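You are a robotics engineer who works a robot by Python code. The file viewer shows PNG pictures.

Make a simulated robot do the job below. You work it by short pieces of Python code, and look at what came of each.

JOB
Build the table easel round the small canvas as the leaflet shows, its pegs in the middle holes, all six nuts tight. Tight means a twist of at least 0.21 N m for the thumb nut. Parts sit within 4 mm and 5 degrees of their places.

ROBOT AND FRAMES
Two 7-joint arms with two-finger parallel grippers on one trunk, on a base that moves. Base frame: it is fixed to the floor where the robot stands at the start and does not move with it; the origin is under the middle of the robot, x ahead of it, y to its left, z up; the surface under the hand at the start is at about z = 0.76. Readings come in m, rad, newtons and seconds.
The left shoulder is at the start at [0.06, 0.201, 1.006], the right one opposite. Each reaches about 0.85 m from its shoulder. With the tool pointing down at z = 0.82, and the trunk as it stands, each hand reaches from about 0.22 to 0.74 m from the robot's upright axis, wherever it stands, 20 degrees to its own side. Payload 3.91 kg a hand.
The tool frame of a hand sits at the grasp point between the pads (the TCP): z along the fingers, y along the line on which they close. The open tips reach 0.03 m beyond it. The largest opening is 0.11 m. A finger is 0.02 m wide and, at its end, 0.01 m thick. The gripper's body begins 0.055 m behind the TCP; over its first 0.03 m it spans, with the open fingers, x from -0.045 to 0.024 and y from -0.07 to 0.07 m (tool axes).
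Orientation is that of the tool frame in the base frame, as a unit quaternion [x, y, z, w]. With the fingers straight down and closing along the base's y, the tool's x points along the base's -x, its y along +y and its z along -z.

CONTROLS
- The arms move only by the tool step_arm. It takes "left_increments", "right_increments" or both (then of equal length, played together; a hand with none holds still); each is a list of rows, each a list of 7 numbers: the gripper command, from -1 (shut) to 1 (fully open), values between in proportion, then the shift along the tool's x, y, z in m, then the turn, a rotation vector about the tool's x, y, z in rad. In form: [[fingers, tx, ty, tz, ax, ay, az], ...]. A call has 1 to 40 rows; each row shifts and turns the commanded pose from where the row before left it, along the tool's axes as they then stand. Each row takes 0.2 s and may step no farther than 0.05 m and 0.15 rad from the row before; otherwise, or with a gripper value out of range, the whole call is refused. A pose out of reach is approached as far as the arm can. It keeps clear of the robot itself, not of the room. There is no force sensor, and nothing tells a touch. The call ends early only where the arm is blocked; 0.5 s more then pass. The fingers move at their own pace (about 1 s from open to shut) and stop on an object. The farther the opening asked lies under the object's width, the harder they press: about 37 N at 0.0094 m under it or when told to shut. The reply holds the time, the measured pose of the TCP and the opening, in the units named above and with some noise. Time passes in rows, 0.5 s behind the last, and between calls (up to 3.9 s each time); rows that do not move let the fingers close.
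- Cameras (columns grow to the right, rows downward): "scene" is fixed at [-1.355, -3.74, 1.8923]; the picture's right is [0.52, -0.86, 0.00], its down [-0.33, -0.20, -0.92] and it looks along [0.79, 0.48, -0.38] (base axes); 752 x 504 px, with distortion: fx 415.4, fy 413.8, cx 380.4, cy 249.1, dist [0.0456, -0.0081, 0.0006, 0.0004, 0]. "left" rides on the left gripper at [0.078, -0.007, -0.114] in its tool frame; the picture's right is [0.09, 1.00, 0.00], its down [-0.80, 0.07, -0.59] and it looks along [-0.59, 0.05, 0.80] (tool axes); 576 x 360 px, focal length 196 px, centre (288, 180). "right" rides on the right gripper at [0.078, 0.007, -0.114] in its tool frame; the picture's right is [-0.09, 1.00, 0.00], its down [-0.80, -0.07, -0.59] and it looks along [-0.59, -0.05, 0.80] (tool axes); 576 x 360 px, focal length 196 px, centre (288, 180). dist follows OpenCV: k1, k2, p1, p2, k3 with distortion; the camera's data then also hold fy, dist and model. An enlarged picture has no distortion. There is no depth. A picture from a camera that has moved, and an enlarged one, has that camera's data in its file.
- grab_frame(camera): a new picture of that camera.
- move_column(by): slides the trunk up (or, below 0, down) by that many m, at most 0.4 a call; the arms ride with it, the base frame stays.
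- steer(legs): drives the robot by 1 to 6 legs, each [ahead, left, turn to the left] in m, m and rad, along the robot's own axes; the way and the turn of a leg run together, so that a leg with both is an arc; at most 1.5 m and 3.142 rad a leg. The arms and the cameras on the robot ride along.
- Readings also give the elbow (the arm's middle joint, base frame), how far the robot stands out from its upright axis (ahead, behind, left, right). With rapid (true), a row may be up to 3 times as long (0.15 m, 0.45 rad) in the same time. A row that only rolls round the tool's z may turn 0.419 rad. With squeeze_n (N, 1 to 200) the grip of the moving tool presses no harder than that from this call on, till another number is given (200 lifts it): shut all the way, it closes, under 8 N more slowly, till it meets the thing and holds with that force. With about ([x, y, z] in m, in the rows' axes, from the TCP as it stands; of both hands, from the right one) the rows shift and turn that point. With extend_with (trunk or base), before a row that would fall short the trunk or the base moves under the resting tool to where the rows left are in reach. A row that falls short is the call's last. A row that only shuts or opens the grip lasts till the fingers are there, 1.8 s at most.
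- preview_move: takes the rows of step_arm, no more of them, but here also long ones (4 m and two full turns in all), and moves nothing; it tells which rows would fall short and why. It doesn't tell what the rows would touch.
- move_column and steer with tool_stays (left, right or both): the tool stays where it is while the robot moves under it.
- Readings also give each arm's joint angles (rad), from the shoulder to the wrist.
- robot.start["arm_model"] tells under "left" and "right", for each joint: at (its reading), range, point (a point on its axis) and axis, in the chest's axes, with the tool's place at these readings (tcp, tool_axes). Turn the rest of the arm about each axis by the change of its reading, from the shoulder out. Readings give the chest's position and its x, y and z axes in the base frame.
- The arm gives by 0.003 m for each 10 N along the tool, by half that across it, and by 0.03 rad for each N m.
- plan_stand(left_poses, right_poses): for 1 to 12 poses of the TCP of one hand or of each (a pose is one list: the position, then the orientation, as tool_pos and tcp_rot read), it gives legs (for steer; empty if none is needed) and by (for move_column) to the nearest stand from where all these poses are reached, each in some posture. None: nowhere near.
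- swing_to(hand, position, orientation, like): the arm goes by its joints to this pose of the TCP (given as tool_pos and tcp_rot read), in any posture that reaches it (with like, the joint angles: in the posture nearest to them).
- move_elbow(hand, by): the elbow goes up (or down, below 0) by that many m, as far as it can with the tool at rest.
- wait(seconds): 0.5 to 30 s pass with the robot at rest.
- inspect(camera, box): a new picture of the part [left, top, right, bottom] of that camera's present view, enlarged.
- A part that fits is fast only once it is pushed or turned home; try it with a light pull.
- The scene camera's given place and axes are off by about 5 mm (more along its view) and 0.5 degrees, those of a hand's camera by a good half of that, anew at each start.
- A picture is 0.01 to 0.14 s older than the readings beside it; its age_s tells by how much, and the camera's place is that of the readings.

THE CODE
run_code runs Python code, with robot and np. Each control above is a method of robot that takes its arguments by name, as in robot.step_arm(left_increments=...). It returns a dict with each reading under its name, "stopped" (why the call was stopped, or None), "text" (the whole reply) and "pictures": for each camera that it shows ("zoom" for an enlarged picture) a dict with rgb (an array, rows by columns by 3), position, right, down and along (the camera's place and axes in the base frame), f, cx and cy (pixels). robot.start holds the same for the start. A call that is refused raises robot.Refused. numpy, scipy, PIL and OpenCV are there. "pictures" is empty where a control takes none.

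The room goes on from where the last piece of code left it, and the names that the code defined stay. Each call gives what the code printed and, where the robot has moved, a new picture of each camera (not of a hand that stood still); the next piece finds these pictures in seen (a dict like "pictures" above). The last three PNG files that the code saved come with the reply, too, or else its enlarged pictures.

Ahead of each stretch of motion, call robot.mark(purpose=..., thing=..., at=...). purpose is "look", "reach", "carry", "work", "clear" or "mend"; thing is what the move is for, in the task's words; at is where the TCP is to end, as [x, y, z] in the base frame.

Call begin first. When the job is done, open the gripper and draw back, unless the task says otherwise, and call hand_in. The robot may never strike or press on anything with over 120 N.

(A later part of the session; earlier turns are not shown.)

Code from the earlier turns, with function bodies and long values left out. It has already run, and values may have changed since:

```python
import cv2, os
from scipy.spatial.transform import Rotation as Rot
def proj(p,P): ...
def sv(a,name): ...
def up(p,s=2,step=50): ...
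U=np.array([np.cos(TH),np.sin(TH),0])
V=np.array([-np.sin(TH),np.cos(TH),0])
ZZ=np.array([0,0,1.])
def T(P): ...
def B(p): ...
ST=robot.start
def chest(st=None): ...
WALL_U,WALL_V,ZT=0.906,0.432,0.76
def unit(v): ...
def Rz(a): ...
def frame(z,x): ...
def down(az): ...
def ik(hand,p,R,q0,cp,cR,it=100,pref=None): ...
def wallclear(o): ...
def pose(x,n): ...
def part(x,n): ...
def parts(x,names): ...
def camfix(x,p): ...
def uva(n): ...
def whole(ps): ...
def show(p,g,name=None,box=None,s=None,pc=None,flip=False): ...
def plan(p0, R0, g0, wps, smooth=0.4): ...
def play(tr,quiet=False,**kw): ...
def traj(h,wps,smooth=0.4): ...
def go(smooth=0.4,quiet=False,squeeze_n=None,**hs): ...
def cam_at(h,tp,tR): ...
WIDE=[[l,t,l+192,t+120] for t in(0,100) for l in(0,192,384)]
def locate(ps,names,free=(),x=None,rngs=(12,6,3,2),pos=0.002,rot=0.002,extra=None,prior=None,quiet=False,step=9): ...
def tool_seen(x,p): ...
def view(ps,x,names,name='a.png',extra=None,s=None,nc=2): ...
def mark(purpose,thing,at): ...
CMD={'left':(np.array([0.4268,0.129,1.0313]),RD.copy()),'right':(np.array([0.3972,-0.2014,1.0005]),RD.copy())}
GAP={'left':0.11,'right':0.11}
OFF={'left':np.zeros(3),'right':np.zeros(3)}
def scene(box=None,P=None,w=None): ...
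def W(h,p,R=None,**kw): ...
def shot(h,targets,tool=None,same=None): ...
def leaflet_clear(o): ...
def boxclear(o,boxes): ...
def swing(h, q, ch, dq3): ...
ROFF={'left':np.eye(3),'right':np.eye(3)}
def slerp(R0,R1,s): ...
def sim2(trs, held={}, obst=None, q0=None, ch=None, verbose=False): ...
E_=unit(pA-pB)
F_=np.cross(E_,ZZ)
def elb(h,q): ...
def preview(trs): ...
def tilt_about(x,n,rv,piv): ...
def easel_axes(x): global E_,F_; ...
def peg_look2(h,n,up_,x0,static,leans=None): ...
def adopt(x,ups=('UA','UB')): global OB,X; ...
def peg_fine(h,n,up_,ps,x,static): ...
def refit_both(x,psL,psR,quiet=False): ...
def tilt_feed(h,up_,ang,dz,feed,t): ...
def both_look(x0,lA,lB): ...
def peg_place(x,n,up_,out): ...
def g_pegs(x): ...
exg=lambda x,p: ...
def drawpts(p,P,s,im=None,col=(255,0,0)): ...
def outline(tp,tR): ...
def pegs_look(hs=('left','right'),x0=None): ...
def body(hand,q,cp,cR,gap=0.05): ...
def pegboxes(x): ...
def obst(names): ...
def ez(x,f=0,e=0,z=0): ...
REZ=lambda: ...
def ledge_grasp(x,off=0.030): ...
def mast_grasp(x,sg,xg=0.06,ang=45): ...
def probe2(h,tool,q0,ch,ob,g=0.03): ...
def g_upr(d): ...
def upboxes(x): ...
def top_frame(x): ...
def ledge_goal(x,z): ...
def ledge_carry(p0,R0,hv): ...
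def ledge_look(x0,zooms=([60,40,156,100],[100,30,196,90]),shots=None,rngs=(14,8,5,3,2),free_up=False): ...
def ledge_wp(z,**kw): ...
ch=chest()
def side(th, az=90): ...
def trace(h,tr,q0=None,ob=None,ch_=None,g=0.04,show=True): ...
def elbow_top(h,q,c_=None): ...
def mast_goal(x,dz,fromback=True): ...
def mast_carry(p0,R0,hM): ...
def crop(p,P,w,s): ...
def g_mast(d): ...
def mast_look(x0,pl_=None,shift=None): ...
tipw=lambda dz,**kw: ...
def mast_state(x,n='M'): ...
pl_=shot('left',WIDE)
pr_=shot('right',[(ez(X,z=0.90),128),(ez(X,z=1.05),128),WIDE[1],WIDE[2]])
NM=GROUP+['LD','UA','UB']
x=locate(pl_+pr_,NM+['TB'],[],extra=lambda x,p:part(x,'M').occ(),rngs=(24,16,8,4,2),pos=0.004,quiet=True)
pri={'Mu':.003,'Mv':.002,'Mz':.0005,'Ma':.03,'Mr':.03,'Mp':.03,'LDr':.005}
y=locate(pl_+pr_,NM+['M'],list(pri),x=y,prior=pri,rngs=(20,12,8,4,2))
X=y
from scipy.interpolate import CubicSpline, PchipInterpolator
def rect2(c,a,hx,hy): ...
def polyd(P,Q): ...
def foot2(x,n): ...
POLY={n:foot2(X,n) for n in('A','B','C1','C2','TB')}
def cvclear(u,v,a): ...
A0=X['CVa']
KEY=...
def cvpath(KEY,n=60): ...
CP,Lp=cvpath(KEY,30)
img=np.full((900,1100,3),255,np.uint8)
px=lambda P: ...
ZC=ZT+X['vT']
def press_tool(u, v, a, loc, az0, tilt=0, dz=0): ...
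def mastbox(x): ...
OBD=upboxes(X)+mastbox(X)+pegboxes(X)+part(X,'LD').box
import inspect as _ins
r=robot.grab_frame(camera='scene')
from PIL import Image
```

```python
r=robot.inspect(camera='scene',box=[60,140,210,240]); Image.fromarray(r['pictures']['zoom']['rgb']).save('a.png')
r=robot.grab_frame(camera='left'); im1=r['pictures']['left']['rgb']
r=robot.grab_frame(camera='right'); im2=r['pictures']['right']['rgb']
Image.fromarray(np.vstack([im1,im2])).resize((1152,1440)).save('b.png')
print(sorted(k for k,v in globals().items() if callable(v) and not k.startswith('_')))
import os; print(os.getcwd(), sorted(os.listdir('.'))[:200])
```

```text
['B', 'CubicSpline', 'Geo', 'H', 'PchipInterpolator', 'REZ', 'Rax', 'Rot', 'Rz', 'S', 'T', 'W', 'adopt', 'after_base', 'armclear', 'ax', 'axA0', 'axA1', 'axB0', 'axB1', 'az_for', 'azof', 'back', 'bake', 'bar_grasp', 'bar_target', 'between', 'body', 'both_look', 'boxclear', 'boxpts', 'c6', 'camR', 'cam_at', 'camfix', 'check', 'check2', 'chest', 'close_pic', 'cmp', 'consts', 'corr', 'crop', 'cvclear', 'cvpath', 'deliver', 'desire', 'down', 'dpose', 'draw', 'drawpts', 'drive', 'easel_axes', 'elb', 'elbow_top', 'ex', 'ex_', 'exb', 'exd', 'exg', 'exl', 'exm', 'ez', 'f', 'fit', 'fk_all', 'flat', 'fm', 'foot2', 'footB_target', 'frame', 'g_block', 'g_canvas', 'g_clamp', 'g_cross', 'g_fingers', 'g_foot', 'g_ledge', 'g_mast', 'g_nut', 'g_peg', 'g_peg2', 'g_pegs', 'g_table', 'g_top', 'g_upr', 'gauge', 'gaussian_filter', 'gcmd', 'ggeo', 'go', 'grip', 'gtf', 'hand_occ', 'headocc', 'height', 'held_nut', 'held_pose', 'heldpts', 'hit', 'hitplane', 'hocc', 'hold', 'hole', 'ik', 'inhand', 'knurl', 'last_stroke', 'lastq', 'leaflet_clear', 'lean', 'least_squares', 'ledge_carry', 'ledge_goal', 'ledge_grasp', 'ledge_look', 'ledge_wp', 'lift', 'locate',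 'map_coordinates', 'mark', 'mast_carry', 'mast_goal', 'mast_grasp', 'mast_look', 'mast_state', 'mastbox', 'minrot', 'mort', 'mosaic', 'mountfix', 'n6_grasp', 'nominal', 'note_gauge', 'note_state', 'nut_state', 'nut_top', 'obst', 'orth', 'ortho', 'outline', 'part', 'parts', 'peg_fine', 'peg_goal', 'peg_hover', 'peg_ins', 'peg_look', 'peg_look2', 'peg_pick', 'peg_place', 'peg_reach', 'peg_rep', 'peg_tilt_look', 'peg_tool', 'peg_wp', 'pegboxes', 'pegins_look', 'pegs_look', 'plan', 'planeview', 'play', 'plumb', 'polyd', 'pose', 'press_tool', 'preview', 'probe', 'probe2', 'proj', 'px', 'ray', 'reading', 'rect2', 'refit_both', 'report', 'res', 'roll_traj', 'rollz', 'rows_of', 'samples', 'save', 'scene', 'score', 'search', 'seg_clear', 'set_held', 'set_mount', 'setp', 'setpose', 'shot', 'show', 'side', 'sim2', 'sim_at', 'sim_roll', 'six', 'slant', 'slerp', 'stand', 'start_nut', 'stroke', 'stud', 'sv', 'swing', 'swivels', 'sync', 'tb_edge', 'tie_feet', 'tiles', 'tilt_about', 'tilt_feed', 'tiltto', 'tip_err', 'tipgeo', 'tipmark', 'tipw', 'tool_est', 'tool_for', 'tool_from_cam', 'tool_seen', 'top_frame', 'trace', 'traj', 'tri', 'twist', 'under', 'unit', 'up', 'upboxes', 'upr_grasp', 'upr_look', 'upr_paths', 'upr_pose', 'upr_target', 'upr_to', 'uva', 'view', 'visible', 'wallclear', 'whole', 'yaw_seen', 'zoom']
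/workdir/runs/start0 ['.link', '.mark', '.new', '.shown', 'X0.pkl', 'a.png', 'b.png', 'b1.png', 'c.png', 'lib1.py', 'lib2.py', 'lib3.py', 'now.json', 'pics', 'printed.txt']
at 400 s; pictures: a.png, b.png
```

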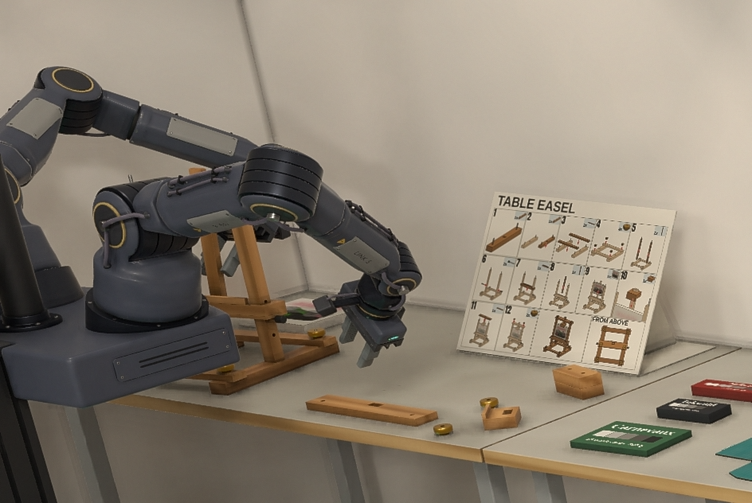

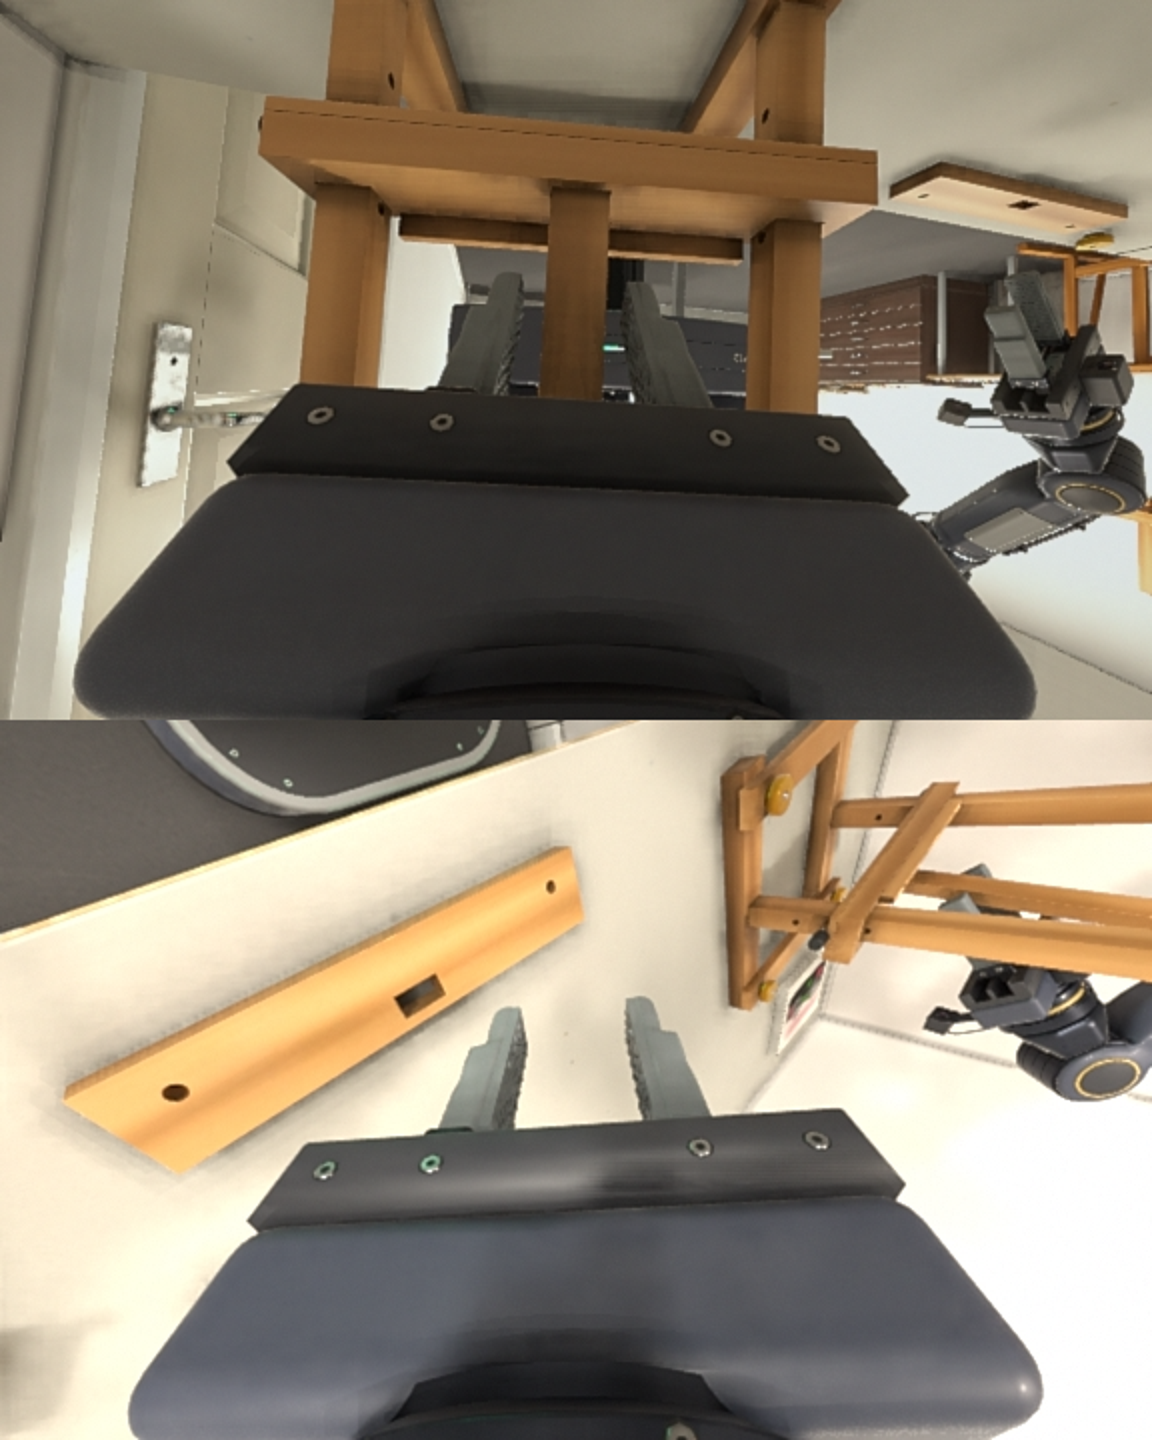

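```python
for h in('right',): print([ (j['range']) for j in robot.start['arm_model'][h]['joints']] if 'joints' in robot.start['arm_model'][h] else robot.start['arm_model'][h])
POLY={'A':rect2((X['Au'],X['Av']),X['Aa'],X['fL']/2,X['fW']/2),'B':rect2((X['Bu'],X['Bv']),X['Ba'],X['fL']/2,X['fW']/2),
 'C1':rect2((X['C1u'],X['C1v']),X['C1a'],X['cL']/2,X['cW']/2),'C2':rect2((X['C2u'],X['C2v']),X['C2a'],X['cL']/2,X['cW']/2),'TB':foot2(X,'TB'),
 'leaf':rect2((0.795,-0.395),0,0.10,0.21)}
for k,v in POLY.items(): print(k,v.round(3).tolist())
b=body('right',np.array(ST['right_joint angles']),*chest(),0.04)
for k,(P,r) in b.items(): print(k,len(P),r,T(P[0]).round(3),T(P[-1]).round(3))
b=body('left',np.array(ST['left_joint angles']),*chest(),0.04)
for k,(P,r) in b.items(): print(k,len(P),r,T(P[0]).round(3),T(P[-1]).round(3))
print(OFF,ROFF,A0,ZC)
print(ST['text'])
```

```text
{'at': [-0.11886, 0.19722, 0.09704, 1.85197, -0.38851, 1.19764, 0.37682], 'range': [[-2.25147, 2.25147], [-1.46608, 2.05949], [-2.56563, 2.56563], [0.03491, 2.6529], [-2.86234, 2.86234], [-2.00713, 2.00713], [-3.00197, 3.00197]], 'point': [[0.0587, -0.1461, -0.1508], [0.0585, -0.2012, 0.0004], [0.078, -0.2331, 0.0946], [0.1237, -0.3074, 0.3145], [0.2103, -0.2732, 0.2783], [0.3941, -0.2005, 0.2013], [0.3943, -0.2005, 0.1313]], 'axis': [[0.0014, 0.3427, -0.9395], [-0.1192, 0.9328, 0.3401], [0.1932, -0.3142, 0.9295], [-0.2129, 0.9113, 0.3523], [0.8666, 0.3427, -0.3628], [-0.368, 0.9298, -0.0006], [0.002, 0.0001, -1.0]], 'slides': [False, False, False, False, False, False, False], 'tcp': [0.3945, -0.2005, -0.0037], 'tool_axes': [[-1.0, -0.0001, -0.002], [-0.0001, 1.0, 0.0001], [0.002, 0.0001, -1.0]]}
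A [[0.58, 0.241], [0.325, 0.198], [0.33, 0.165], [0.585, 0.207]]
B [[0.363, -0.031], [0.619, 0.011], [0.613, 0.045], [0.358, 0.003]]
C1 [[0.332, 0.207], [0.375, -0.037], [0.404, -0.032], [0.362, 0.212]]
C2 [[0.54, 0.243], [0.582, -0.002], [0.611, 0.003], [0.57, 0.248]]
TB [[0.401, -0.465], [0.401, -0.222], [0.357, -0.222], [0.357, -0.465]]
leaf [[0.895, -0.185], [0.695, -0.185], [0.695, -0.605], [0.895, -0.605]]
fing 114 0 [ 0.402 -0.322  0.891] [ 0.377 -0.347  0.863]
hous 112 0 [ 0.396 -0.457  0.917] [ 0.361 -0.339  0.967]
cam 2 0.025 [ 0.29  -0.412  0.97 ] [ 0.314 -0.416  0.971]
flange 3 0.042 [ 0.374 -0.427  0.971] [ 0.368 -0.461  1.007]
wrist 3 0.042 [ 0.357 -0.498  1.011] [ 0.371 -0.466  1.045]
fore 8 0.045 [ 0.136 -0.579  1.217] [ 0.364 -0.482  1.028]
elbow 3 0.055 [ 0.121 -0.583  1.198] [ 0.15  -0.575  1.237]
upper 6 0.058 [ 0.156 -0.252  1.135] [ 0.136 -0.579  1.217]
box 9 0.0 [ 0.423 -0.402  0.907] [ 0.424 -0.396  0.963]
fing 114 0 [0.505 0.091 0.953] [0.511 0.133 0.937]
hous 112 0 [0.567 0.181 1.038] [0.589 0.068 0.97 ]
cam 2 0.025 [0.662 0.139 0.964] [0.647 0.136 0.984]
flange 3 0.042 [0.609 0.13  1.03 ] [0.647 0.137 1.062]
wrist 3 0.042 [0.663 0.121 1.094] [0.676 0.162 1.069]
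fore 8 0.045 [0.445 0.301 1.227] [0.669 0.141 1.081]
elbow 3 0.055 [0.446 0.286 1.247] [0.443 0.316 1.208]
upper 6 0.058 [0.156 0.151 1.135] [0.445 0.301 1.227]
box 9 0.0 [0.525 0.138 1.021] [0.559 0.099 1.044]
{'left': array([-0.0006,  0.0014, -0.0029]), 'right': array([-0.0036,  0.0006,  0.0002])} {'left': array([[ 1.    , -0.0075,  0.0055],
       [ 0.0075,  1.    , -0.0061],
       [-0.0054,  0.0061,  1.    ]]), 'right': array([[ 1.    , -0.0058,  0.005 ],
       [ 0.0058,  1.    ,  0.0031],
       [-0.005 , -0.0031,  1.    ]])} -1.5649556596175949 0.7772801965612245
time_s: 399.6
left_tool_pos: [0.4856, 0.2054, 0.9493]
left_tcp_rot: [0.891, 0.158, -0.418, 0.079]
left_finger_gap: 0.0397
left_joint angles: [0.365, 1.148, 0.613, 1.309, -0.497, 1.747, -2.457]
left_elbow: [0.3829, 0.379, 1.2271]
right_tool_pos: [0.4454, -0.2632, 0.8825]
right_tcp_rot: [-0.007, 0.925, 0.381, -0.003]
right_finger_gap: 0.0406
right_joint angles: [1.639, 0.974, 0.981, 2.086, -0.592, 0.745, -0.182]
right_elbow: [0.2377, -0.5455, 1.2152]
left joints allow a turn about the tool's z of: [0.873, -6.283]
trunk travel left (down, up): [-0.58, 0.01]
robot x, y, heading: [0.1006, -0.0302, 0.181]
stands out: [0.635, 0.287, 0.433, 0.597]
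chest position: [0.1051, -0.0321, 1.1345]
chest axes: [[0.9835, 0.181, -0.0017], [-0.181, 0.9835, 0.0007], [0.0018, -0.0004, 1.0]]
at 400 s; pictures: none, as the robot has not moved
```

```python
def ptool(u,v,a,loc,azp,tilt,dz=0):
    # two fingertips on the canvas; azp: azimuth the tool leans toward with the canvas unturned; camera on top
    ang=A0+np.radians(a); c=B([u+np.cos(ang)*loc[0]-np.sin(ang)*loc[1],v+np.sin(ang)*loc[0]+np.cos(ang)*loc[1],ZC+dz])
    d=Rz(azp+a)@U; t=np.radians(tilt); z=-np.cos(t)*ZZ+np.sin(t)*d; R=frame(z,np.cos(t)*d+np.sin(t)*ZZ)
    s=-np.sign(tilt)*0.0085; piv=np.array([s,0,0.0305])
    return c+d*s-R@piv,R
KEY=np.array([[0.7474,0.2522,0],[0.742,0.13,-10],[0.715,0.005,-35],[0.64,-0.085,-66],[0.53,-0.122,-86],[0.44,-0.126,-97],[0.36,-0.122,-109]])
CP,Lp=cvpath(KEY,60); print(Lp)
print([cvclear(u,v,A0+np.radians(a)) for u,v,a in CP[::3]],cvclear(*CP[-1,:2],A0+np.radians(CP[-1,2])))
OB=upboxes(X)+pegboxes(X)+mastbox(X)+part(X,'LD').box
def flatbox(P,h):
    c=P.mean(0); e1=P[0]-P[1]; e2=P[1]-P[2]; return (B([*c,ZT+h/2]),np.stack([unit(B([*e1,0])-B([0,0,0])),unit(B([*e2,0])-B([0,0,0])),ZZ],1),np.array([np.linalg.norm(e1)/2,np.linalg.norm(e2)/2,h/2]))
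LOW=[flatbox(POLY[k],h) for k,h in(('A',0.021),('B',0.021),('C1',0.046),('C2',0.046),('TB',0.0134))]
PLATE=[(B([0.14,-0.048,0.9225]),np.stack([U,V,ZZ],1),np.array([0.136,0.27,0.0375]))]
def plateclear(b): return boxclear({k:v for k,v in b.items() if k not in('upper',)},PLATE)
for azp,t0,loc in((65,50,(0.047,-0.02)),(70,50,(0.047,-0.02)),(75,55,(0.047,-0.02)),(60,55,(0.047,-0.02)),(70,58,(0.047,-0.02)),(80,58,(0.05,-0.015))):
    p,R=ptool(*KEY[0],loc,azp,t0)
    tr=traj('right',[W('right',B([0.62,-0.08,0.87]),slerp(CMD['right'][1],R,0.7),g=0.08),W('right',p+0.02*ZZ,R),W('right',p,R)])
    print(azp,t0,loc); qs=trace('right',tr,ob=OB+LOW)
```

```text
0.653600561927472
[(np.float64(0.093), 'A'), (np.float64(0.086), 'C2'), (np.float64(0.076), 'C2'), (np.float64(0.061), 'B'), (np.float64(0.044), 'B'), (np.float64(0.03), 'B'), (np.float64(0.018), 'B'), (np.float64(0.015), 'B'), (np.float64(0.014), 'B'), (np.float64(0.014), 'C2'), (np.float64(0.017), 'C2'), (np.float64(0.023), 'C2'), (np.float64(0.03), 'C2'), (np.float64(0.029), 'leaf'), (np.float64(0.043), 'C2'), (np.float64(0.035), 'C1'), (np.float64(0.021), 'C1'), (np.float64(0.012), 'C1'), (np.float64(0.01), 'C1'), (np.float64(0.012), 'C1')] (np.float64(0.013), 'TB')
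65 50 (0.047, -0.02)
right 19 e 0.0002 dq 0.18 wall 0.130 fing/back@18 obst 0.013 fing/12@11 q [-0.28  1.73  0.28  0.72  0.4   0.26  1.76] q4max 2.08 |q7|max 1.76 q2min 0.99 [ 0.48 -0.17  1.1 ]
70 50 (0.047, -0.02)
right 19 e 0.0002 dq 0.18 wall 0.129 fing/back@18 obst 0.012 fing/12@11 q [-0.26  1.77  0.33  0.63  0.28  0.38  1.76] q4max 2.08 |q7|max 1.76 q2min 0.98 [ 0.48 -0.17  1.09]
75 55 (0.047, -0.02)
right 19 e 0.0001 dq 0.19 wall 0.127 fing/back@18 obst 0.012 fing/12@11 q [-0.18  1.84  0.53  0.55  0.18  0.49  1.6 ] q4max 2.08 |q7|max 1.61 q2min 0.99 [ 0.48 -0.18  1.05]
60 55 (0.047, -0.02)
right 19 e 0.0002 dq 0.16 wall 0.133 fing/back@18 obst 0.014 fing/12@11 q [-0.18  1.76  0.48  0.82  0.46  0.07  1.53] q4max 2.08 |q7|max 1.53 q2min 0.99 [ 0.48 -0.19  1.08]
70 58 (0.047, -0.02)
right 19 e 0.0001 dq 0.17 wall 0.130 fing/back@18 obst 0.013 fing/12@11 q [-0.12  1.82  0.59  0.68  0.24  0.32  1.51] q4max 2.08 |q7|max 1.52 q2min 0.99 [ 0.48 -0.2   1.05]
80 58 (0.05, -0.015)
right 19 e 0.0002 dq 0.22 wall 0.120 fing/back@18 obst 0.013 fing/12@11 q [-0.18  1.93  0.63  0.34  0.12  0.69  1.52] q4max 2.08 |q7|max 1.52 q2min 0.99 [ 0.47 -0.17  1.02]
at 400 s; pictures: none, as the robot has not moved
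```

```python
def ptool(u,v,a,loc,azp,tilt,dz=0):
    # two fingertips on the canvas; azp: azimuth the tool leans toward (canvas unturned); camera on the other side
    ang=A0+np.radians(a); c=B([u+np.cos(ang)*loc[0]-np.sin(ang)*loc[1],v+np.sin(ang)*loc[0]+np.cos(ang)*loc[1],ZC+dz])
    d=Rz(azp+a)@U; t=np.radians(tilt); z=-np.cos(t)*ZZ+np.sin(t)*d; R=frame(z,-np.cos(t)*d-np.sin(t)*ZZ)
    s=np.sign(tilt)*0.0085; piv=np.array([s,0,0.0305])
    return c-d*s-R@piv,R
def dragtraj(KEY,loc,azp,TK,g,dz=-0.003,n=36,s0=0,s1=1):
    s=np.r_[0,np.cumsum(np.linalg.norm(np.diff(KEY[:,:2],axis=0),axis=1))]; s/=s[-1]; f=CubicSpline(s,KEY,bc_type='natural'); ft=PchipInterpolator(*TK)
    return [(*ptool(*f(t),loc,azp,float(ft(t)),dz),g) for t in np.linspace(s0,s1,n+1)]
def rep(h,tr,q0=None,every=3):
    q=np.array(ST[h+'_joint angles'] if q0 is None else q0,float); c_=chest(); qs=[]
    for i,(p,R,g) in enumerate(tr):
        qn,e=ik(h,p,R,q,*c_); dq=abs(qn-q).max(); q=qn; qs.append(q); b=body(h,q,*c_,max(g,0.02))
        if i%every==0 or i==len(tr)-1:
            nb={k:v for k,v in b.items() if k!='fing'}
            print(i,T(p).round(3),'e%.3f dq%.2f'%(e,dq),q.round(2),'ob %.3f %s'%boxclear(b,OB),'low %.3f %s'%boxclear(b,LOW),'pl %.3f %s'%plateclear(b),'lf %.3f'%leaflet_clear(b)[0],'z %.3f %s'%min((float(P[:,2].min()-r-ZT),k) for k,(P,r) in nb.items()))
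    return qs
for azp,t0,loc in((62,44,(0.047,-0.02)),):
    TK=([0,0.12,0.35,0.6,0.8,1],[t0,t0-4,20,-8,-28,-40])
    dt=dragtraj(KEY,loc,azp,TK,0.08)
    p,R,_=dt[0]
    tr=traj('right',[W('right',B([0.62,-0.10,0.88]),slerp(CMD['right'][1],R,0.7),g=0.08),W('right',p+0.04*ZZ,R),W('right',p,R)])
    qs=rep('right',tr); qs=rep('right',dt,qs[-1])
```

```text
0 [ 0.398 -0.332  0.88 ] e0.000 dq0.04 [ 1.6   0.99  0.97  2.08 -0.61  0.72 -0.17] ob 0.267 fing/5 low 0.062 fing/4 pl 0.065 cam/0 lf 0.296 z 0.124 hous
3 [ 0.475 -0.253  0.88 ] e0.000 dq0.14 [ 1.23  1.04  0.9   2.07 -0.78  0.49 -0.07] ob 0.170 fing/5 low 0.096 fing/4 pl 0.073 cam/0 lf 0.211 z 0.123 hous
6 [ 0.558 -0.168  0.88 ] e0.000 dq0.13 [ 0.82  1.1   0.79  1.92 -0.96  0.34 -0.  ] ob 0.092 fing/5 low 0.139 fing/3 pl 0.159 cam/0 lf 0.124 z 0.127 hous
9 [ 0.631 -0.077  0.876] e0.000 dq0.12 [ 0.47  1.22  0.7   1.67 -1.09  0.28  0.01] ob 0.072 fing/7 low 0.064 fing/3 pl 0.230 fore/0 lf 0.099 z 0.130 hous
12 [0.67  0.035 0.862] e0.000 dq0.10 [ 0.14  1.37  0.6   1.4  -1.17  0.25  0.08] ob 0.072 hous/7 low 0.049 fing/3 pl 0.234 elbow/0 lf 0.143 z 0.111 cam
15 [0.708 0.148 0.847] e0.000 dq0.17 [-0.08  1.63  0.71  0.97 -1.17  0.38 -0.11] ob 0.062 fore/2 low 0.051 cam/3 pl 0.204 elbow/0 lf 0.196 z 0.092 cam
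18 [0.72  0.183 0.802] e0.000 dq0.03 [-0.16  1.84  0.83  0.67 -1.13  0.42 -0.35] ob 0.040 fore/2 low 0.028 cam/3 pl 0.162 elbow/0 lf 0.209 z 0.046 cam
0 [0.717 0.184 0.802] e0.000 dq0.01 [-0.16  1.84  0.83  0.68 -1.13  0.43 -0.35] ob 0.039 fore/2 low 0.027 cam/3 pl 0.162 elbow/0 lf 0.211 z 0.047 cam
3 [0.712 0.133 0.803] e0.000 dq0.08 [-0.09  1.69  0.65  0.92 -1.2   0.35 -0.09] ob 0.062 fore/2 low 0.017 cam/3 pl 0.192 elbow/0 lf 0.182 z 0.054 cam
6 [0.705 0.083 0.804] e0.000 dq0.08 [-0.08  1.56  0.48  1.09 -1.25  0.31  0.16] ob 0.066 wrist/2 low 0.032 cam/3 pl 0.221 elbow/0 lf 0.163 z 0.066 cam
9 [0.694 0.037 0.805] e0.000 dq0.07 [-0.11  1.45  0.35  1.2  -1.25  0.36  0.39] ob 0.059 wrist/2 low 0.041 fing/3 pl 0.246 elbow/0 lf 0.146 z 0.085 cam
12 [ 0.678 -0.004  0.806] e0.000 dq0.06 [-0.14  1.38  0.28  1.28 -1.2   0.47  0.57] ob 0.056 wrist/2 low 0.029 fing/1 pl 0.263 elbow/0 lf 0.125 z 0.094 hous
15 [ 0.652 -0.04   0.806] e0.000 dq0.05 [-0.14  1.33  0.24  1.33 -1.1   0.61  0.74] ob 0.054 cam/7 low 0.014 fing/1 pl 0.248 cam/0 lf 0.099 z 0.101 hous
18 [ 0.62  -0.069  0.805] e0.000 dq0.05 [-0.12  1.3   0.25  1.37 -0.96  0.74  0.88] ob 0.055 cam/5 low 0.016 fing/3 pl 0.227 cam/0 lf 0.090 z 0.105 box
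21 [ 0.58  -0.091  0.806] e0.000 dq0.04 [-0.06  1.27  0.27  1.43 -0.83  0.82  0.99] ob 0.051 hous/7 low 0.033 fing/3 pl 0.209 cam/0 lf 0.123 z 0.097 box
24 [ 0.535 -0.104  0.806] e0.000 dq0.04 [ 0.03  1.24  0.29  1.53 -0.71  0.84  1.06] ob 0.043 hous/7 low 0.048 fing/1 pl 0.187 cam/0 lf 0.145 z 0.089 box
27 [ 0.487 -0.111  0.806] e0.000 dq0.04 [ 0.12  1.22  0.32  1.64 -0.62  0.81  1.11] ob 0.030 hous/5 low 0.046 fing/1 pl 0.161 cam/0 lf 0.170 z 0.080 box
30 [ 0.437 -0.112  0.805] e0.000 dq0.05 [ 0.2   1.21  0.34  1.78 -0.56  0.73  1.15] ob 0.038 hous/5 low 0.039 fing/1 pl 0.127 cam/0 lf 0.196 z 0.071 box
33 [ 0.387 -0.109  0.804] e0.000 dq0.05 [ 0.27  1.21  0.33  1.93 -0.53  0.59  1.21] ob 0.065 hous/5 low 0.021 fing/2 pl 0.088 hous/0 lf 0.231 z 0.064 box
36 [ 0.337 -0.104  0.803] e0.000 dq0.08 [ 0.34  1.23  0.3   2.09 -0.51  0.38  1.26] ob 0.102 hous/5 low 0.020 fing/2 pl 0.036 hous/0 lf 0.275 z 0.058 box
at 400 s; pictures: none, as the robot has not moved
```

```python
def aim(az,pitch,roll=0):
    # tool pointing toward az, pitch below the horizontal, camera on top
    d=Rz(az)@U; t=np.radians(pitch); return frame(np.cos(t)*d-np.sin(t)*ZZ,np.sin(t)*d+np.cos(t)*ZZ)@Rot.from_rotvec([0,0,np.radians(roll)]).as_matrix()
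PTS=dict(sL=ez(X,0,0.0996,1.101),sR=ez(X,0,-0.0996,1.101),mt=ez(X,0.0165,0,1.11),mt2=ez(X,0.04,0,1.14),lip=ez(X,-0.014,0,0.896),peg=ez(X,0,0.125,0.858))
def inview(h,p,R):
    c=cam_at(h,p,R); return {k:tuple(proj(c,P)[0].round().astype(int).tolist()) for k,P in PTS.items()}
for P_,az,pt in(((0.39,0.31,1.10),-15,15),((0.39,0.31,1.12),-20,25),((0.38,0.31,1.12),-20,30),((0.39,0.31,1.15),-20,30)):
    print(P_,az,pt,inview('left',B(P_),aim(az,pt)))
p0,R0=CMD['left']
restL=(B([0.39,0.305,1.12]),aim(-20,25))
for w1,w2 in ((([0.60,0.22,1.02],down(5)),([0.50,0.31,1.07],aim(-5,60))),(([0.59,0.19,1.05],slerp(R0,down(5),0.7)),([0.52,0.29,1.13],aim(-5,65)))):
    wl=[dict(p=p0-0.045*R0[:,2],v=0.12),W('left',B(w1[0]),w1[1],g=0.02),W('left',B(w2[0]),w2[1]),W('left',*restL)]
    tl=traj('left',wl); q=np.array(ST['left_joint angles']); c_=chest()
    for i,(p,R,g) in enumerate(tl):
        q,e=ik('left',p,R,q,*c_); b=body('left',q,*c_,g)
        if i%2==0 or i==len(tl)-1: print(i,T(p).round(3),'e%.3f'%e,q.round(2),'ob %.3f %s'%boxclear(b,OB),'wall %.3f %s'%wallclear(b),T(b['elbow'][0][1]).round(2))
```

```text
(0.39, 0.31, 1.1) -15 15 {'sL': (375, 107), 'sR': (492, 85), 'mt': (435, 80), 'mt2': (437, 43), 'lip': (374, 200), 'peg': (310, 224)}
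(0.39, 0.31, 1.12) -20 25 {'sL': (364, 104), 'sR': (480, 64), 'mt': (424, 66), 'mt2': (427, 27), 'lip': (363, 176), 'peg': (305, 202)}
(0.38, 0.31, 1.12) -20 30 {'sL': (363, 89), 'sR': (487, 45), 'mt': (428, 48), 'mt2': (433, 4), 'lip': (362, 161), 'peg': (304, 187)}
(0.39, 0.31, 1.15) -20 30 {'sL': (356, 117), 'sR': (470, 72), 'mt': (415, 77), 'mt2': (418, 41), 'lip': (359, 172), 'peg': (304, 196)}
0 [0.519 0.112 0.955] e0.000 [ 0.36  1.15  0.62  1.29 -0.5   1.76 -2.47] ob 0.007 fing/6 wall 0.067 elbow/left [0.45 0.3  1.23]
2 [0.546 0.12  0.978] e0.000 [ 0.33  1.14  0.63  1.18 -0.51  1.84 -2.5 ] ob 0.016 fing/6 wall 0.074 elbow/left [0.45 0.29 1.24]
4 [0.564 0.148 0.993] e0.000 [ 0.37  1.01  0.65  1.27 -0.61  1.7  -2.55] ob 0.039 fing/6 wall 0.057 elbow/left [0.42 0.31 1.27]
6 [0.58  0.178 1.006] e0.000 [ 0.43  0.86  0.68  1.4  -0.71  1.5  -2.59] ob 0.056 box/6 wall 0.038 elbow/left [0.39 0.33 1.31]
8 [0.594 0.208 1.019] e0.000 [ 0.52  0.72  0.7   1.54 -0.81  1.27 -2.61] ob 0.069 hous/6 wall 0.022 elbow/left [0.35 0.34 1.33]
10 [0.569 0.246 1.038] e0.000 [ 0.74  0.5   0.78  1.8  -0.85  0.96 -2.7 ] ob 0.055 box/0 wall 0.008 elbow/left [0.28 0.35 1.38]
12 [0.522 0.289 1.062] e0.000 [ 1.32  0.26  1.13  2.05 -0.75  0.61 -2.98] ob 0.033 hous/1 wall 0.019 elbow/left [0.18 0.34 1.41]
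14 [0.477 0.307 1.083] e0.000 [ 2.07  0.59  1.88  2.22 -1.06  0.61 -2.98] ob 0.066 hous/1 wall -0.037 elbow/left [0.07 0.4  1.34]
16 [0.434 0.305 1.103] e0.000 [ 1.98  1.38  2.24  2.35 -1.39  1.15 -2.98] ob 0.067 fing/0 wall -0.080 upper/left [0.02 0.46 1.09]
18 [0.396 0.304 1.12 ] e0.027 [ 1.85  1.73  2.55  2.44 -1.4   1.42 -2.98] ob 0.063 fing/1 wall -0.057 upper/left [0.07 0.43 0.98]
19 [0.39  0.304 1.123] e0.033 [ 1.87  1.73  2.55  2.46 -1.38  1.37 -2.98] ob 0.062 fing/1 wall -0.055 upper/left [0.06 0.43 0.98]
0 [0.519 0.112 0.955] e0.000 [ 0.36  1.15  0.62  1.29 -0.5   1.76 -2.47] ob 0.007 fing/6 wall 0.067 elbow/left [0.45 0.3  1.23]
2 [0.547 0.12  0.981] e0.000 [ 0.33  1.13  0.63  1.18 -0.5   1.85 -2.5 ] ob 0.015 fing/6 wall 0.075 elbow/left [0.45 0.29 1.24]
4 [0.566 0.148 1.011] e0.000 [ 0.35  0.98  0.66  1.25 -0.59  1.74 -2.55] ob 0.039 fing/6 wall 0.059 elbow/left [0.42 0.31 1.28]
6 [0.583 0.178 1.042] e0.000 [ 0.41  0.82  0.7   1.35 -0.68  1.59 -2.61] ob 0.057 box/6 wall 0.042 elbow/left [0.38 0.32 1.32]
8 [0.574 0.211 1.071] e0.000 [ 0.56  0.61  0.77  1.55 -0.72  1.37 -2.68] ob 0.060 hous/6 wall 0.022 elbow/left [0.32 0.34 1.36]
10 [0.549 0.247 1.1  ] e0.000 [ 0.81  0.35  0.87  1.77 -0.67  1.08 -2.86] ob 0.066 box/1 wall 0.023 elbow/left [0.24 0.34 1.41]
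12 [0.523 0.281 1.126] e0.000 [ 1.63  0.3   1.61  1.95 -0.73  0.88 -2.98] ob 0.077 fing/1 wall 0.006 elbow/left [0.15 0.36 1.4 ]
14 [0.482 0.293 1.13 ] e0.000 [ 2.07  0.61  2.07  2.16 -0.96  0.79 -2.98] ob 0.066 fing/1 wall -0.041 elbow/left [0.06 0.41 1.34]
16 [0.436 0.298 1.126] e0.000 [ 2.03  1.23  2.26  2.32 -1.27  1.05 -2.98] ob 0.066 fing/0 wall -0.082 elbow/left [0.01 0.46 1.14]
18 [0.396 0.303 1.123] e0.026 [ 1.85  1.72  2.55  2.44 -1.39  1.41 -2.98] ob 0.063 fing/1 wall -0.058 upper/left [0.06 0.44 0.98]
19 [0.39  0.304 1.123] e0.033 [ 1.87  1.73  2.55  2.46 -1.38  1.37 -2.98] ob 0.062 fing/1 wall -0.054 upper/left [0.06 0.43 0.98]
at 400 s; pictures: none, as the robot has not moved
```

```python
def evalL(tl,q0,ob=OB):
    q=np.array(q0); c_=chest(); w=(9,''); o=(9,''); em=0; dq=0
    for i,(p,R,g) in enumerate(tl):
        qn,e=ik('left',p,R,q,*c_); dq=max(dq,abs(qn-q).max()); q=qn; b=body('left',q,*c_,g); em=max(em,e)
        wc=wallclear(b); w=min(w,(round(wc[0],3),wc[1]+'@%d'%i))
        if i>3: oc=boxclear(b,ob); o=min(o,(round(oc[0],3),oc[1]+'@%d'%i))
    return len(tl),round(em,4),round(dq,2),w,o,q.round(2),T(b['elbow'][0][1]).round(2)
qL=np.array(ST['left_joint angles']); qLt=elbow_top('left',qL); print(qLt.round(2),elb('left',qLt))
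for P_,az,pt in(((0.40,0.31,1.08),-10,30),((0.40,0.30,1.08),-15,35),((0.39,0.30,1.10),-15,40),((0.39,0.30,1.06),-15,35)):
    print(P_,az,pt,inview('left',B(P_),aim(az,pt,180)))
restL=(B([0.395,0.30,1.08]),aim(-15,35,180))
for q0 in(qL,swing('left',qL,chest(),-0.3),qLt):
  print(q0.round(2),elb('left',q0))
  for ws in ([([0.60,0.15,1.05],slerp(R0,down(50),0.8)),([0.54,0.20,1.17],down(90)),([0.43,0.26,1.17],aim(-30,70,180))],
           [([0.61,0.16,1.02],down(30)),([0.57,0.24,1.04],down(95)),([0.47,0.31,1.05],aim(-20,70,180))],
           [([0.61,0.16,1.02],down(30)),([0.56,0.23,1.10],down(95)),([0.47,0.29,1.13],aim(-25,70,180))]):
    wl=[dict(p=p0-0.045*R0[:,2],v=0.12)]+[W('left',B(a),b,g=0.02) for a,b in ws]+[W('left',*restL)]
    print('  ',evalL(traj('left',wl),q0))
```

```text
[-0.14  1.07 -0.28  1.31  0.08  1.64 -2.95] [0.4497 0.1412 1.3044]
(0.4, 0.31, 1.08) -10 30 {'sL': (191, 179), 'sR': (68, 164), 'mt': (136, 177), 'mt2': (154, 197), 'lip': (102, -33), 'peg': (219, -96)}
(0.4, 0.3, 1.08) -15 35 {'sL': (208, 186), 'sR': (100, 175), 'mt': (158, 186), 'mt2': (173, 207), 'lip': (142, 3), 'peg': (242, -57)}
(0.39, 0.3, 1.1) -15 40 {'sL': (213, 175), 'sR': (107, 171), 'mt': (164, 181), 'mt2': (177, 202), 'lip': (159, 14), 'peg': (250, -36)}
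(0.39, 0.3, 1.06) -15 35 {'sL': (212, 204), 'sR': (107, 188), 'mt': (164, 200), 'mt2': (177, 219), 'lip': (149, 27), 'peg': (245, -26)}
[ 0.36  1.15  0.61  1.31 -0.5   1.75 -2.46] [0.4464 0.2855 1.247 ]
   (30, np.float64(0.0002), np.float64(0.35), (np.float64(0.036), 'wrist/left@29'), (0.033, 'fing/6@4'), array([ 0.19, -0.27, -0.82,  2.46,  1.1 ,  0.65, -2.32]), array([0.07, 0.25, 1.45]))
   (33, np.float64(0.0002), np.float64(0.4), (np.float64(0.034), 'wrist/left@32'), (0.032, 'hous/1@22'), array([ 0.89, -0.18, -0.21,  2.46,  1.23,  0.82, -2.43]), array([0.12, 0.22, 1.46]))
   (32, np.float64(0.0001), np.float64(0.38), (np.float64(0.035), 'wrist/left@31'), (0.04, 'fing/6@4'), array([ 0.52, -0.2 , -0.54,  2.46,  1.18,  0.75, -2.39]), array([0.1 , 0.23, 1.46]))
[ 0.21  1.08  0.33  1.31 -0.31  1.68 -2.61] [0.4489 0.2429 1.2791]
   (30, np.float64(0.0001), np.float64(0.28), (np.float64(0.047), 'fore/left@29'), (0.033, 'fing/6@4'), array([-0.32, -0.57, -1.11,  2.46,  0.51,  0.36, -1.76]), array([-0.02,  0.3 ,  1.38]))
   (33, np.float64(0.0002), np.float64(0.37), (np.float64(0.036), 'wrist/left@32'), (0.032, 'hous/1@22'), array([ 0.37, -0.23, -0.67,  2.46,  1.15,  0.71, -2.36]), array([0.09, 0.24, 1.45]))
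   (32, np.float64(0.0002), np.float64(0.34), (np.float64(0.041), 'wrist/left@31'), (0.04, 'fing/6@4'), array([-0.15, -0.42, -1.05,  2.46,  0.87,  0.47, -2.1 ]), array([0.02, 0.28, 1.42]))
[-0.14  1.07 -0.28  1.31  0.08  1.64 -2.95] [0.4497 0.1412 1.3044]
   (30, np.float64(0.0001), np.float64(0.17), (np.float64(0.007), 'elbow/left@25'), (0.033, 'fing/6@4'), array([-0.58, -0.93, -1.11,  2.46, -0.73,  0.41, -0.55]), array([-0.07,  0.36,  1.27]))
   (33, np.float64(0.0002), np.float64(0.27), (np.float64(0.032), 'wrist/left@29'), (0.032, 'hous/1@22'), array([-0.47, -0.77, -1.13,  2.46, -0.22,  0.32, -1.04]), array([-0.05,  0.34,  1.33]))
   (32, np.float64(0.0001), np.float64(0.22), (np.float64(0.012), 'elbow/left@28'), (0.04, 'fing/6@4'), array([-0.56, -0.89, -1.11,  2.46, -0.63,  0.39, -0.64]), array([-0.07,  0.35,  1.29]))
at 400 s; pictures: none, as the robot has not moved
```

```python
LOC=(0.042,-0.016); AZP=61; T0=42; GD=0.085
TK=([0,0.12,0.35,0.6,0.8,1],[T0,T0-4,19,-8,-28,-40])
restL=(B([0.40,0.30,1.11]),aim(-15,32,180)); print(inview('left',*restL))
p0,R0=CMD['left']
midL=(B([0.52,0.215,1.18]),aim(-70,84,180))
wl1=[dict(p=p0-0.045*R0[:,2],v=0.12),W('left',B([0.60,0.15,1.05]),slerp(R0,down(50),0.8),g=0.02),W('left',B([0.575,0.185,1.15]),down(85)),W('left',*midL)]
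wl2=[W('left',B([0.44,0.265,1.17]),aim(-30,62,180)),W('left',*restL)]
tl1=traj('left',wl1); print(evalL(tl1,qL)); tl=traj('left',wl1+wl2); print(evalL(tl,qL))
pS,RS=ptool(*KEY[0],LOC,AZP,T0)
hov=pS+0.025*ZZ
wr=[W('right',B([0.62,-0.10,0.88]),slerp(CMD['right'][1],RS,0.7),g=GD,v=0.17),W('right',hov+0.015*ZZ-0.03*(Rz(AZP)@U),RS,v=0.17),W('right',hov,RS,v=0.1)]
tr=traj('right',wr); tr=[(*CMD['right'],GAP['right'])]*max(0,len(tl1)-len(tr))+tr
Q=sim2({'left':tl1,'right':tr},obst=OB+LOW); preview({'left':tl1,'right':tr})
qs=rep('right',dragtraj(KEY,LOC,AZP,TK,GD),Q[-1]['right'],every=4)
```

```text
{'sL': (209, 154), 'sR': (100, 148), 'mt': (159, 159), 'mt2': (175, 180), 'lip': (136, -39), 'peg': (241, -111)}
(20, np.float64(0.0001), np.float64(0.11), (np.float64(0.059), 'elbow/left@6'), (0.032, 'fing/6@4'), array([ 0.36,  0.17,  0.43,  1.64, -0.32,  1.34, -1.09]), array([0.21, 0.28, 1.44]))
(30, np.float64(0.0002), np.float64(0.28), (np.float64(0.037), 'wrist/left@29'), (0.033, 'fing/6@4'), array([ 0.32, -0.33, -0.65,  2.44,  1.06,  0.7 , -2.2 ]), array([0.05, 0.23, 1.45]))
rows 22 ik 0.0001 max dq 0.14 | left wall 0.059 elbow/left@7; left leaflet 0.311 hous@1; left z 0.184 cam@0; left obst 0.007 fing/6@0; right wall 0.125 fing/back@21; right leaflet 0.090 fing@10; right z 0.080 cam@21; right obst 0.036 fore/2@21; arms 0.185 fing-wrist@20
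  q end {'left': array([ 0.36,  0.17,  0.43,  1.64, -0.32,  1.34, -1.09]), 'right': array([-0.21,  1.78,  0.81,  0.67, -1.12,  0.49, -0.28])}
every row is in reach
0 [0.721 0.19  0.803] e0.000 dq0.07 [-0.21  1.85  0.83  0.61 -1.11  0.48 -0.34] ob 0.030 fore/2 low 0.033 cam/3 pl 0.159 elbow/0 lf 0.221 z 0.053 cam
4 [0.714 0.122 0.803] e0.000 dq0.08 [-0.1   1.67  0.61  0.92 -1.2   0.39 -0.02] ob 0.063 fore/2 low 0.023 cam/3 pl 0.199 elbow/0 lf 0.182 z 0.063 cam
8 [0.704 0.057 0.805] e0.000 dq0.07 [-0.1   1.51  0.43  1.11 -1.24  0.4   0.29] ob 0.067 wrist/2 low 0.044 hous/3 pl 0.233 elbow/0 lf 0.158 z 0.082 cam
12 [ 0.684 -0.001  0.806] e0.000 dq0.06 [-0.12  1.4   0.32  1.23 -1.19  0.54  0.55] ob 0.060 cam/7 low 0.035 fing/1 pl 0.256 elbow/0 lf 0.126 z 0.095 hous
16 [ 0.649 -0.05   0.806] e0.000 dq0.05 [-0.12  1.34  0.28  1.31 -1.07  0.7   0.79] ob 0.054 cam/7 low 0.014 fing/3 pl 0.248 cam/0 lf 0.089 z 0.104 hous
20 [ 0.6   -0.086  0.805] e0.000 dq0.04 [-0.06  1.29  0.29  1.38 -0.89  0.83  0.97] ob 0.057 cam/2 low 0.027 fing/3 pl 0.222 cam/0 lf 0.102 z 0.100 box
24 [ 0.541 -0.108  0.806] e0.000 dq0.04 [ 0.05  1.25  0.32  1.51 -0.74  0.86  1.08] ob 0.049 hous/7 low 0.050 fing/1 pl 0.193 cam/0 lf 0.140 z 0.089 box
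28 [ 0.475 -0.116  0.805] e0.000 dq0.04 [ 0.18  1.22  0.36  1.67 -0.63  0.81  1.14] ob 0.037 hous/5 low 0.048 fing/1 pl 0.155 cam/0 lf 0.174 z 0.077 box
32 [ 0.408 -0.116  0.804] e0.000 dq0.05 [ 0.28  1.21  0.36  1.87 -0.57  0.66  1.21] ob 0.056 fing/5 low 0.030 fing/2 pl 0.106 cam/0 lf 0.216 z 0.066 box
36 [ 0.34  -0.109  0.803] e0.000 dq0.08 [ 0.38  1.22  0.32  2.09 -0.55  0.39  1.29] ob 0.102 fing/5 low 0.022 fing/2 pl 0.038 hous/0 lf 0.274 z 0.058 box
at 400 s; pictures: scene
```

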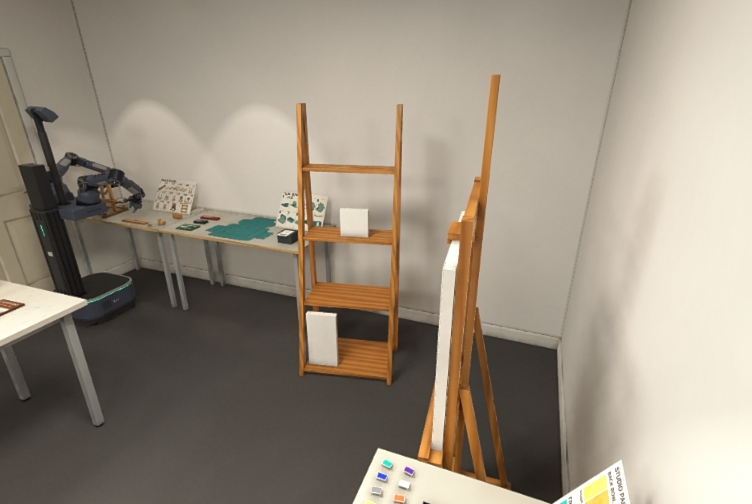

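```python
look=hov+0.015*ZZ-0.035*(Rz(AZP)@U)
wr=[W('right',B([0.62,-0.10,0.88]),slerp(CMD['right'][1],RS,0.7),g=GD,v=0.18),W('right',look,RS,v=0.17)]
tr=traj('right',wr); tr=[(*CMD['right'],GAP['right'])]*max(0,len(tl1)-len(tr))+tr
Q=sim2({'left':tl1,'right':tr},obst=OB+LOW)
mark('reach','canvas',pS)
r=play({'left':tl1,'right':tr})
print(T(ST['left_elbow']),T(ST['right_elbow']),elb('right',Q[-1]['right']))
ps=shot('right',WIDE)
show(whole(ps),parts(X,['CV','A','B','C2','N1']),'a.png')
```

```text
rows 20 ik 0.0001 max dq 0.13 | left wall 0.059 elbow/left@7; left leaflet 0.311 hous@1; left z 0.184 cam@0; left obst 0.007 fing/6@0; right wall 0.142 fing/back@19; right leaflet 0.090 fing@9; right z 0.095 cam@19; right obst 0.044 fing/12@13; arms 0.190 fing-wrist@18
  q end {'left': array([ 0.36,  0.17,  0.43,  1.64, -0.32,  1.34, -1.09]), 'right': array([-0.14,  1.64,  0.69,  0.93, -1.18,  0.4 , -0.1 ])}
left t=404.8 T [0.5205 0.2146 1.183 ] err mm [0.2 1.1 0.1] rot mrad [0.3 5.7 4.6] gap 0.0197 q [ 0.33  0.17  0.41  1.65 -0.32  1.33 -1.09]
right t=404.8 T [0.7055 0.1606 0.8471] err mm [-1.6  2.1  1.6] rot mrad [-2.9  0.2  4.8] gap 0.0848 q [-0.13  1.64  0.7   0.95 -1.22  0.4  -0.08]
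[0.2105 0.285  1.4479] [ 0.4924 -0.2027  1.1321] [ 0.4919 -0.2127  1.1109]
at 405 s; pictures: scene, right, left, a.png
```

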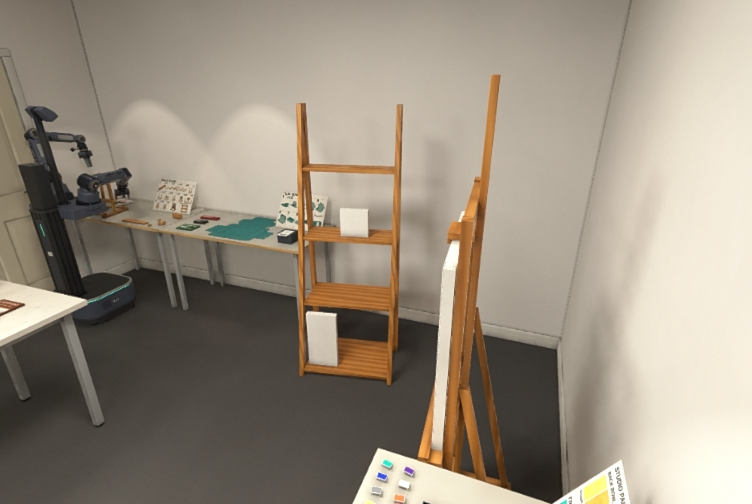

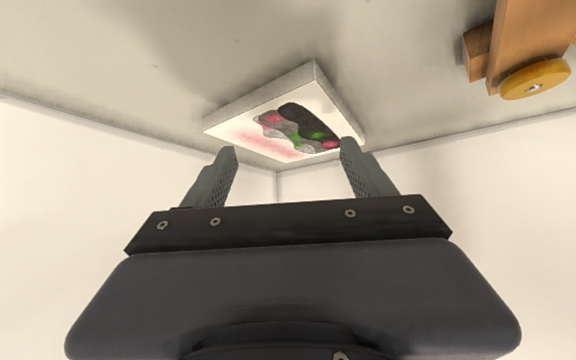

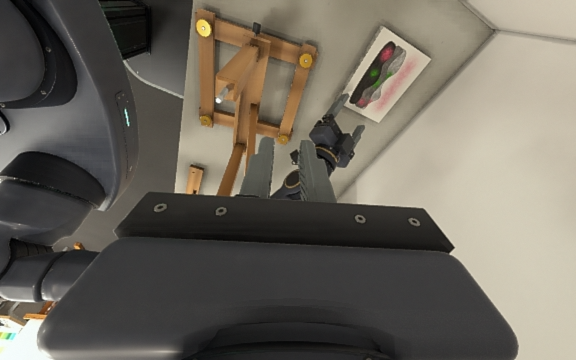

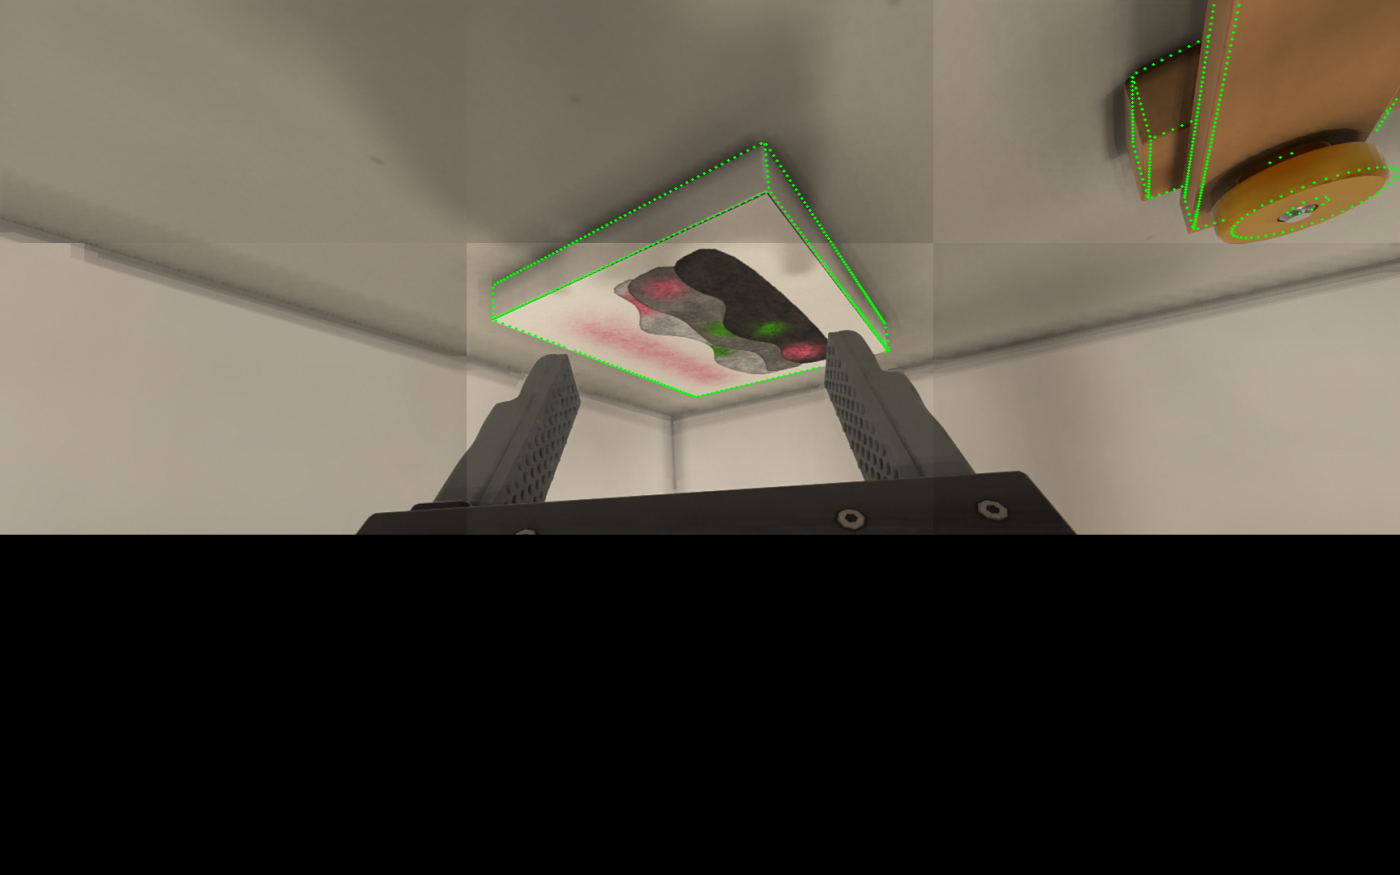

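```python
x=locate(ps,['CV','A','C2'],uva('CV'),prior={'CVu':0.002,'CVv':0.002,'CVa':0.01},rngs=(16,8,4,2),pos=0.003,rot=0.004)
tp,tR=tool_seen(x,ps[0]); print('seen-cmd',T(tp-CMD['right'][0])*1000,T(Rot.from_matrix(tR@CMD['right'][1].T).as_rotvec())*1000)
view(ps[1:3]+ps[4:6],x,['CV','A','C2'],'a.png')
pl=shot('left',WIDE)
xl=locate(pl,['CV','A','B','C1','C2'],uva('CV'),prior={'CVu':0.003,'CVv':0.003,'CVa':0.02},rngs=(16,8,4,2),pos=0.004,rot=0.004)
tp,tR=tool_seen(xl,pl[0]); print('seen-cmd',T(tp-CMD['left'][0])*1000)
show(whole(pl),parts(xl,['CV','A','B','C1','C2','UA','UB','LD','M']),'b.png',pc=camfix(xl,whole(pl)),box=[300,0,1400,660])
```

```text
fit n=509 med|r|=0.23 in1px=0.93 s246rx=0.0034(0.0008) s246ry=-0.0014(0.0005) s246rz=-0.0000(0.0006) s246tx=-0.0012(0.0001) s246ty=-0.0009(0.0002) s246tz=-0.0008(0.0002) CVu=0.7473(0.0001) CVv=0.2523(0.0002) CVa=-1.5644(0.0010)
seen-cmd [-4.672   0.6098 -0.1914] [ 0.1978 -1.8155  4.778 ]
fit n=582 med|r|=0.28 in1px=0.86 s247rx=0.0010(0.0012) s247ry=-0.0001(0.0011) s247rz=0.0004(0.0006) s247tx=0.0008(0.0006) s247ty=-0.0006(0.0006) s247tz=0.0010(0.0003) CVu=0.7474(0.0002) CVv=0.2526(0.0002) CVa=-1.5648(0.0020)
seen-cmd [ 0.3894  0.8544 -1.9146]
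at 405 s; pictures: a.png, b.png
```

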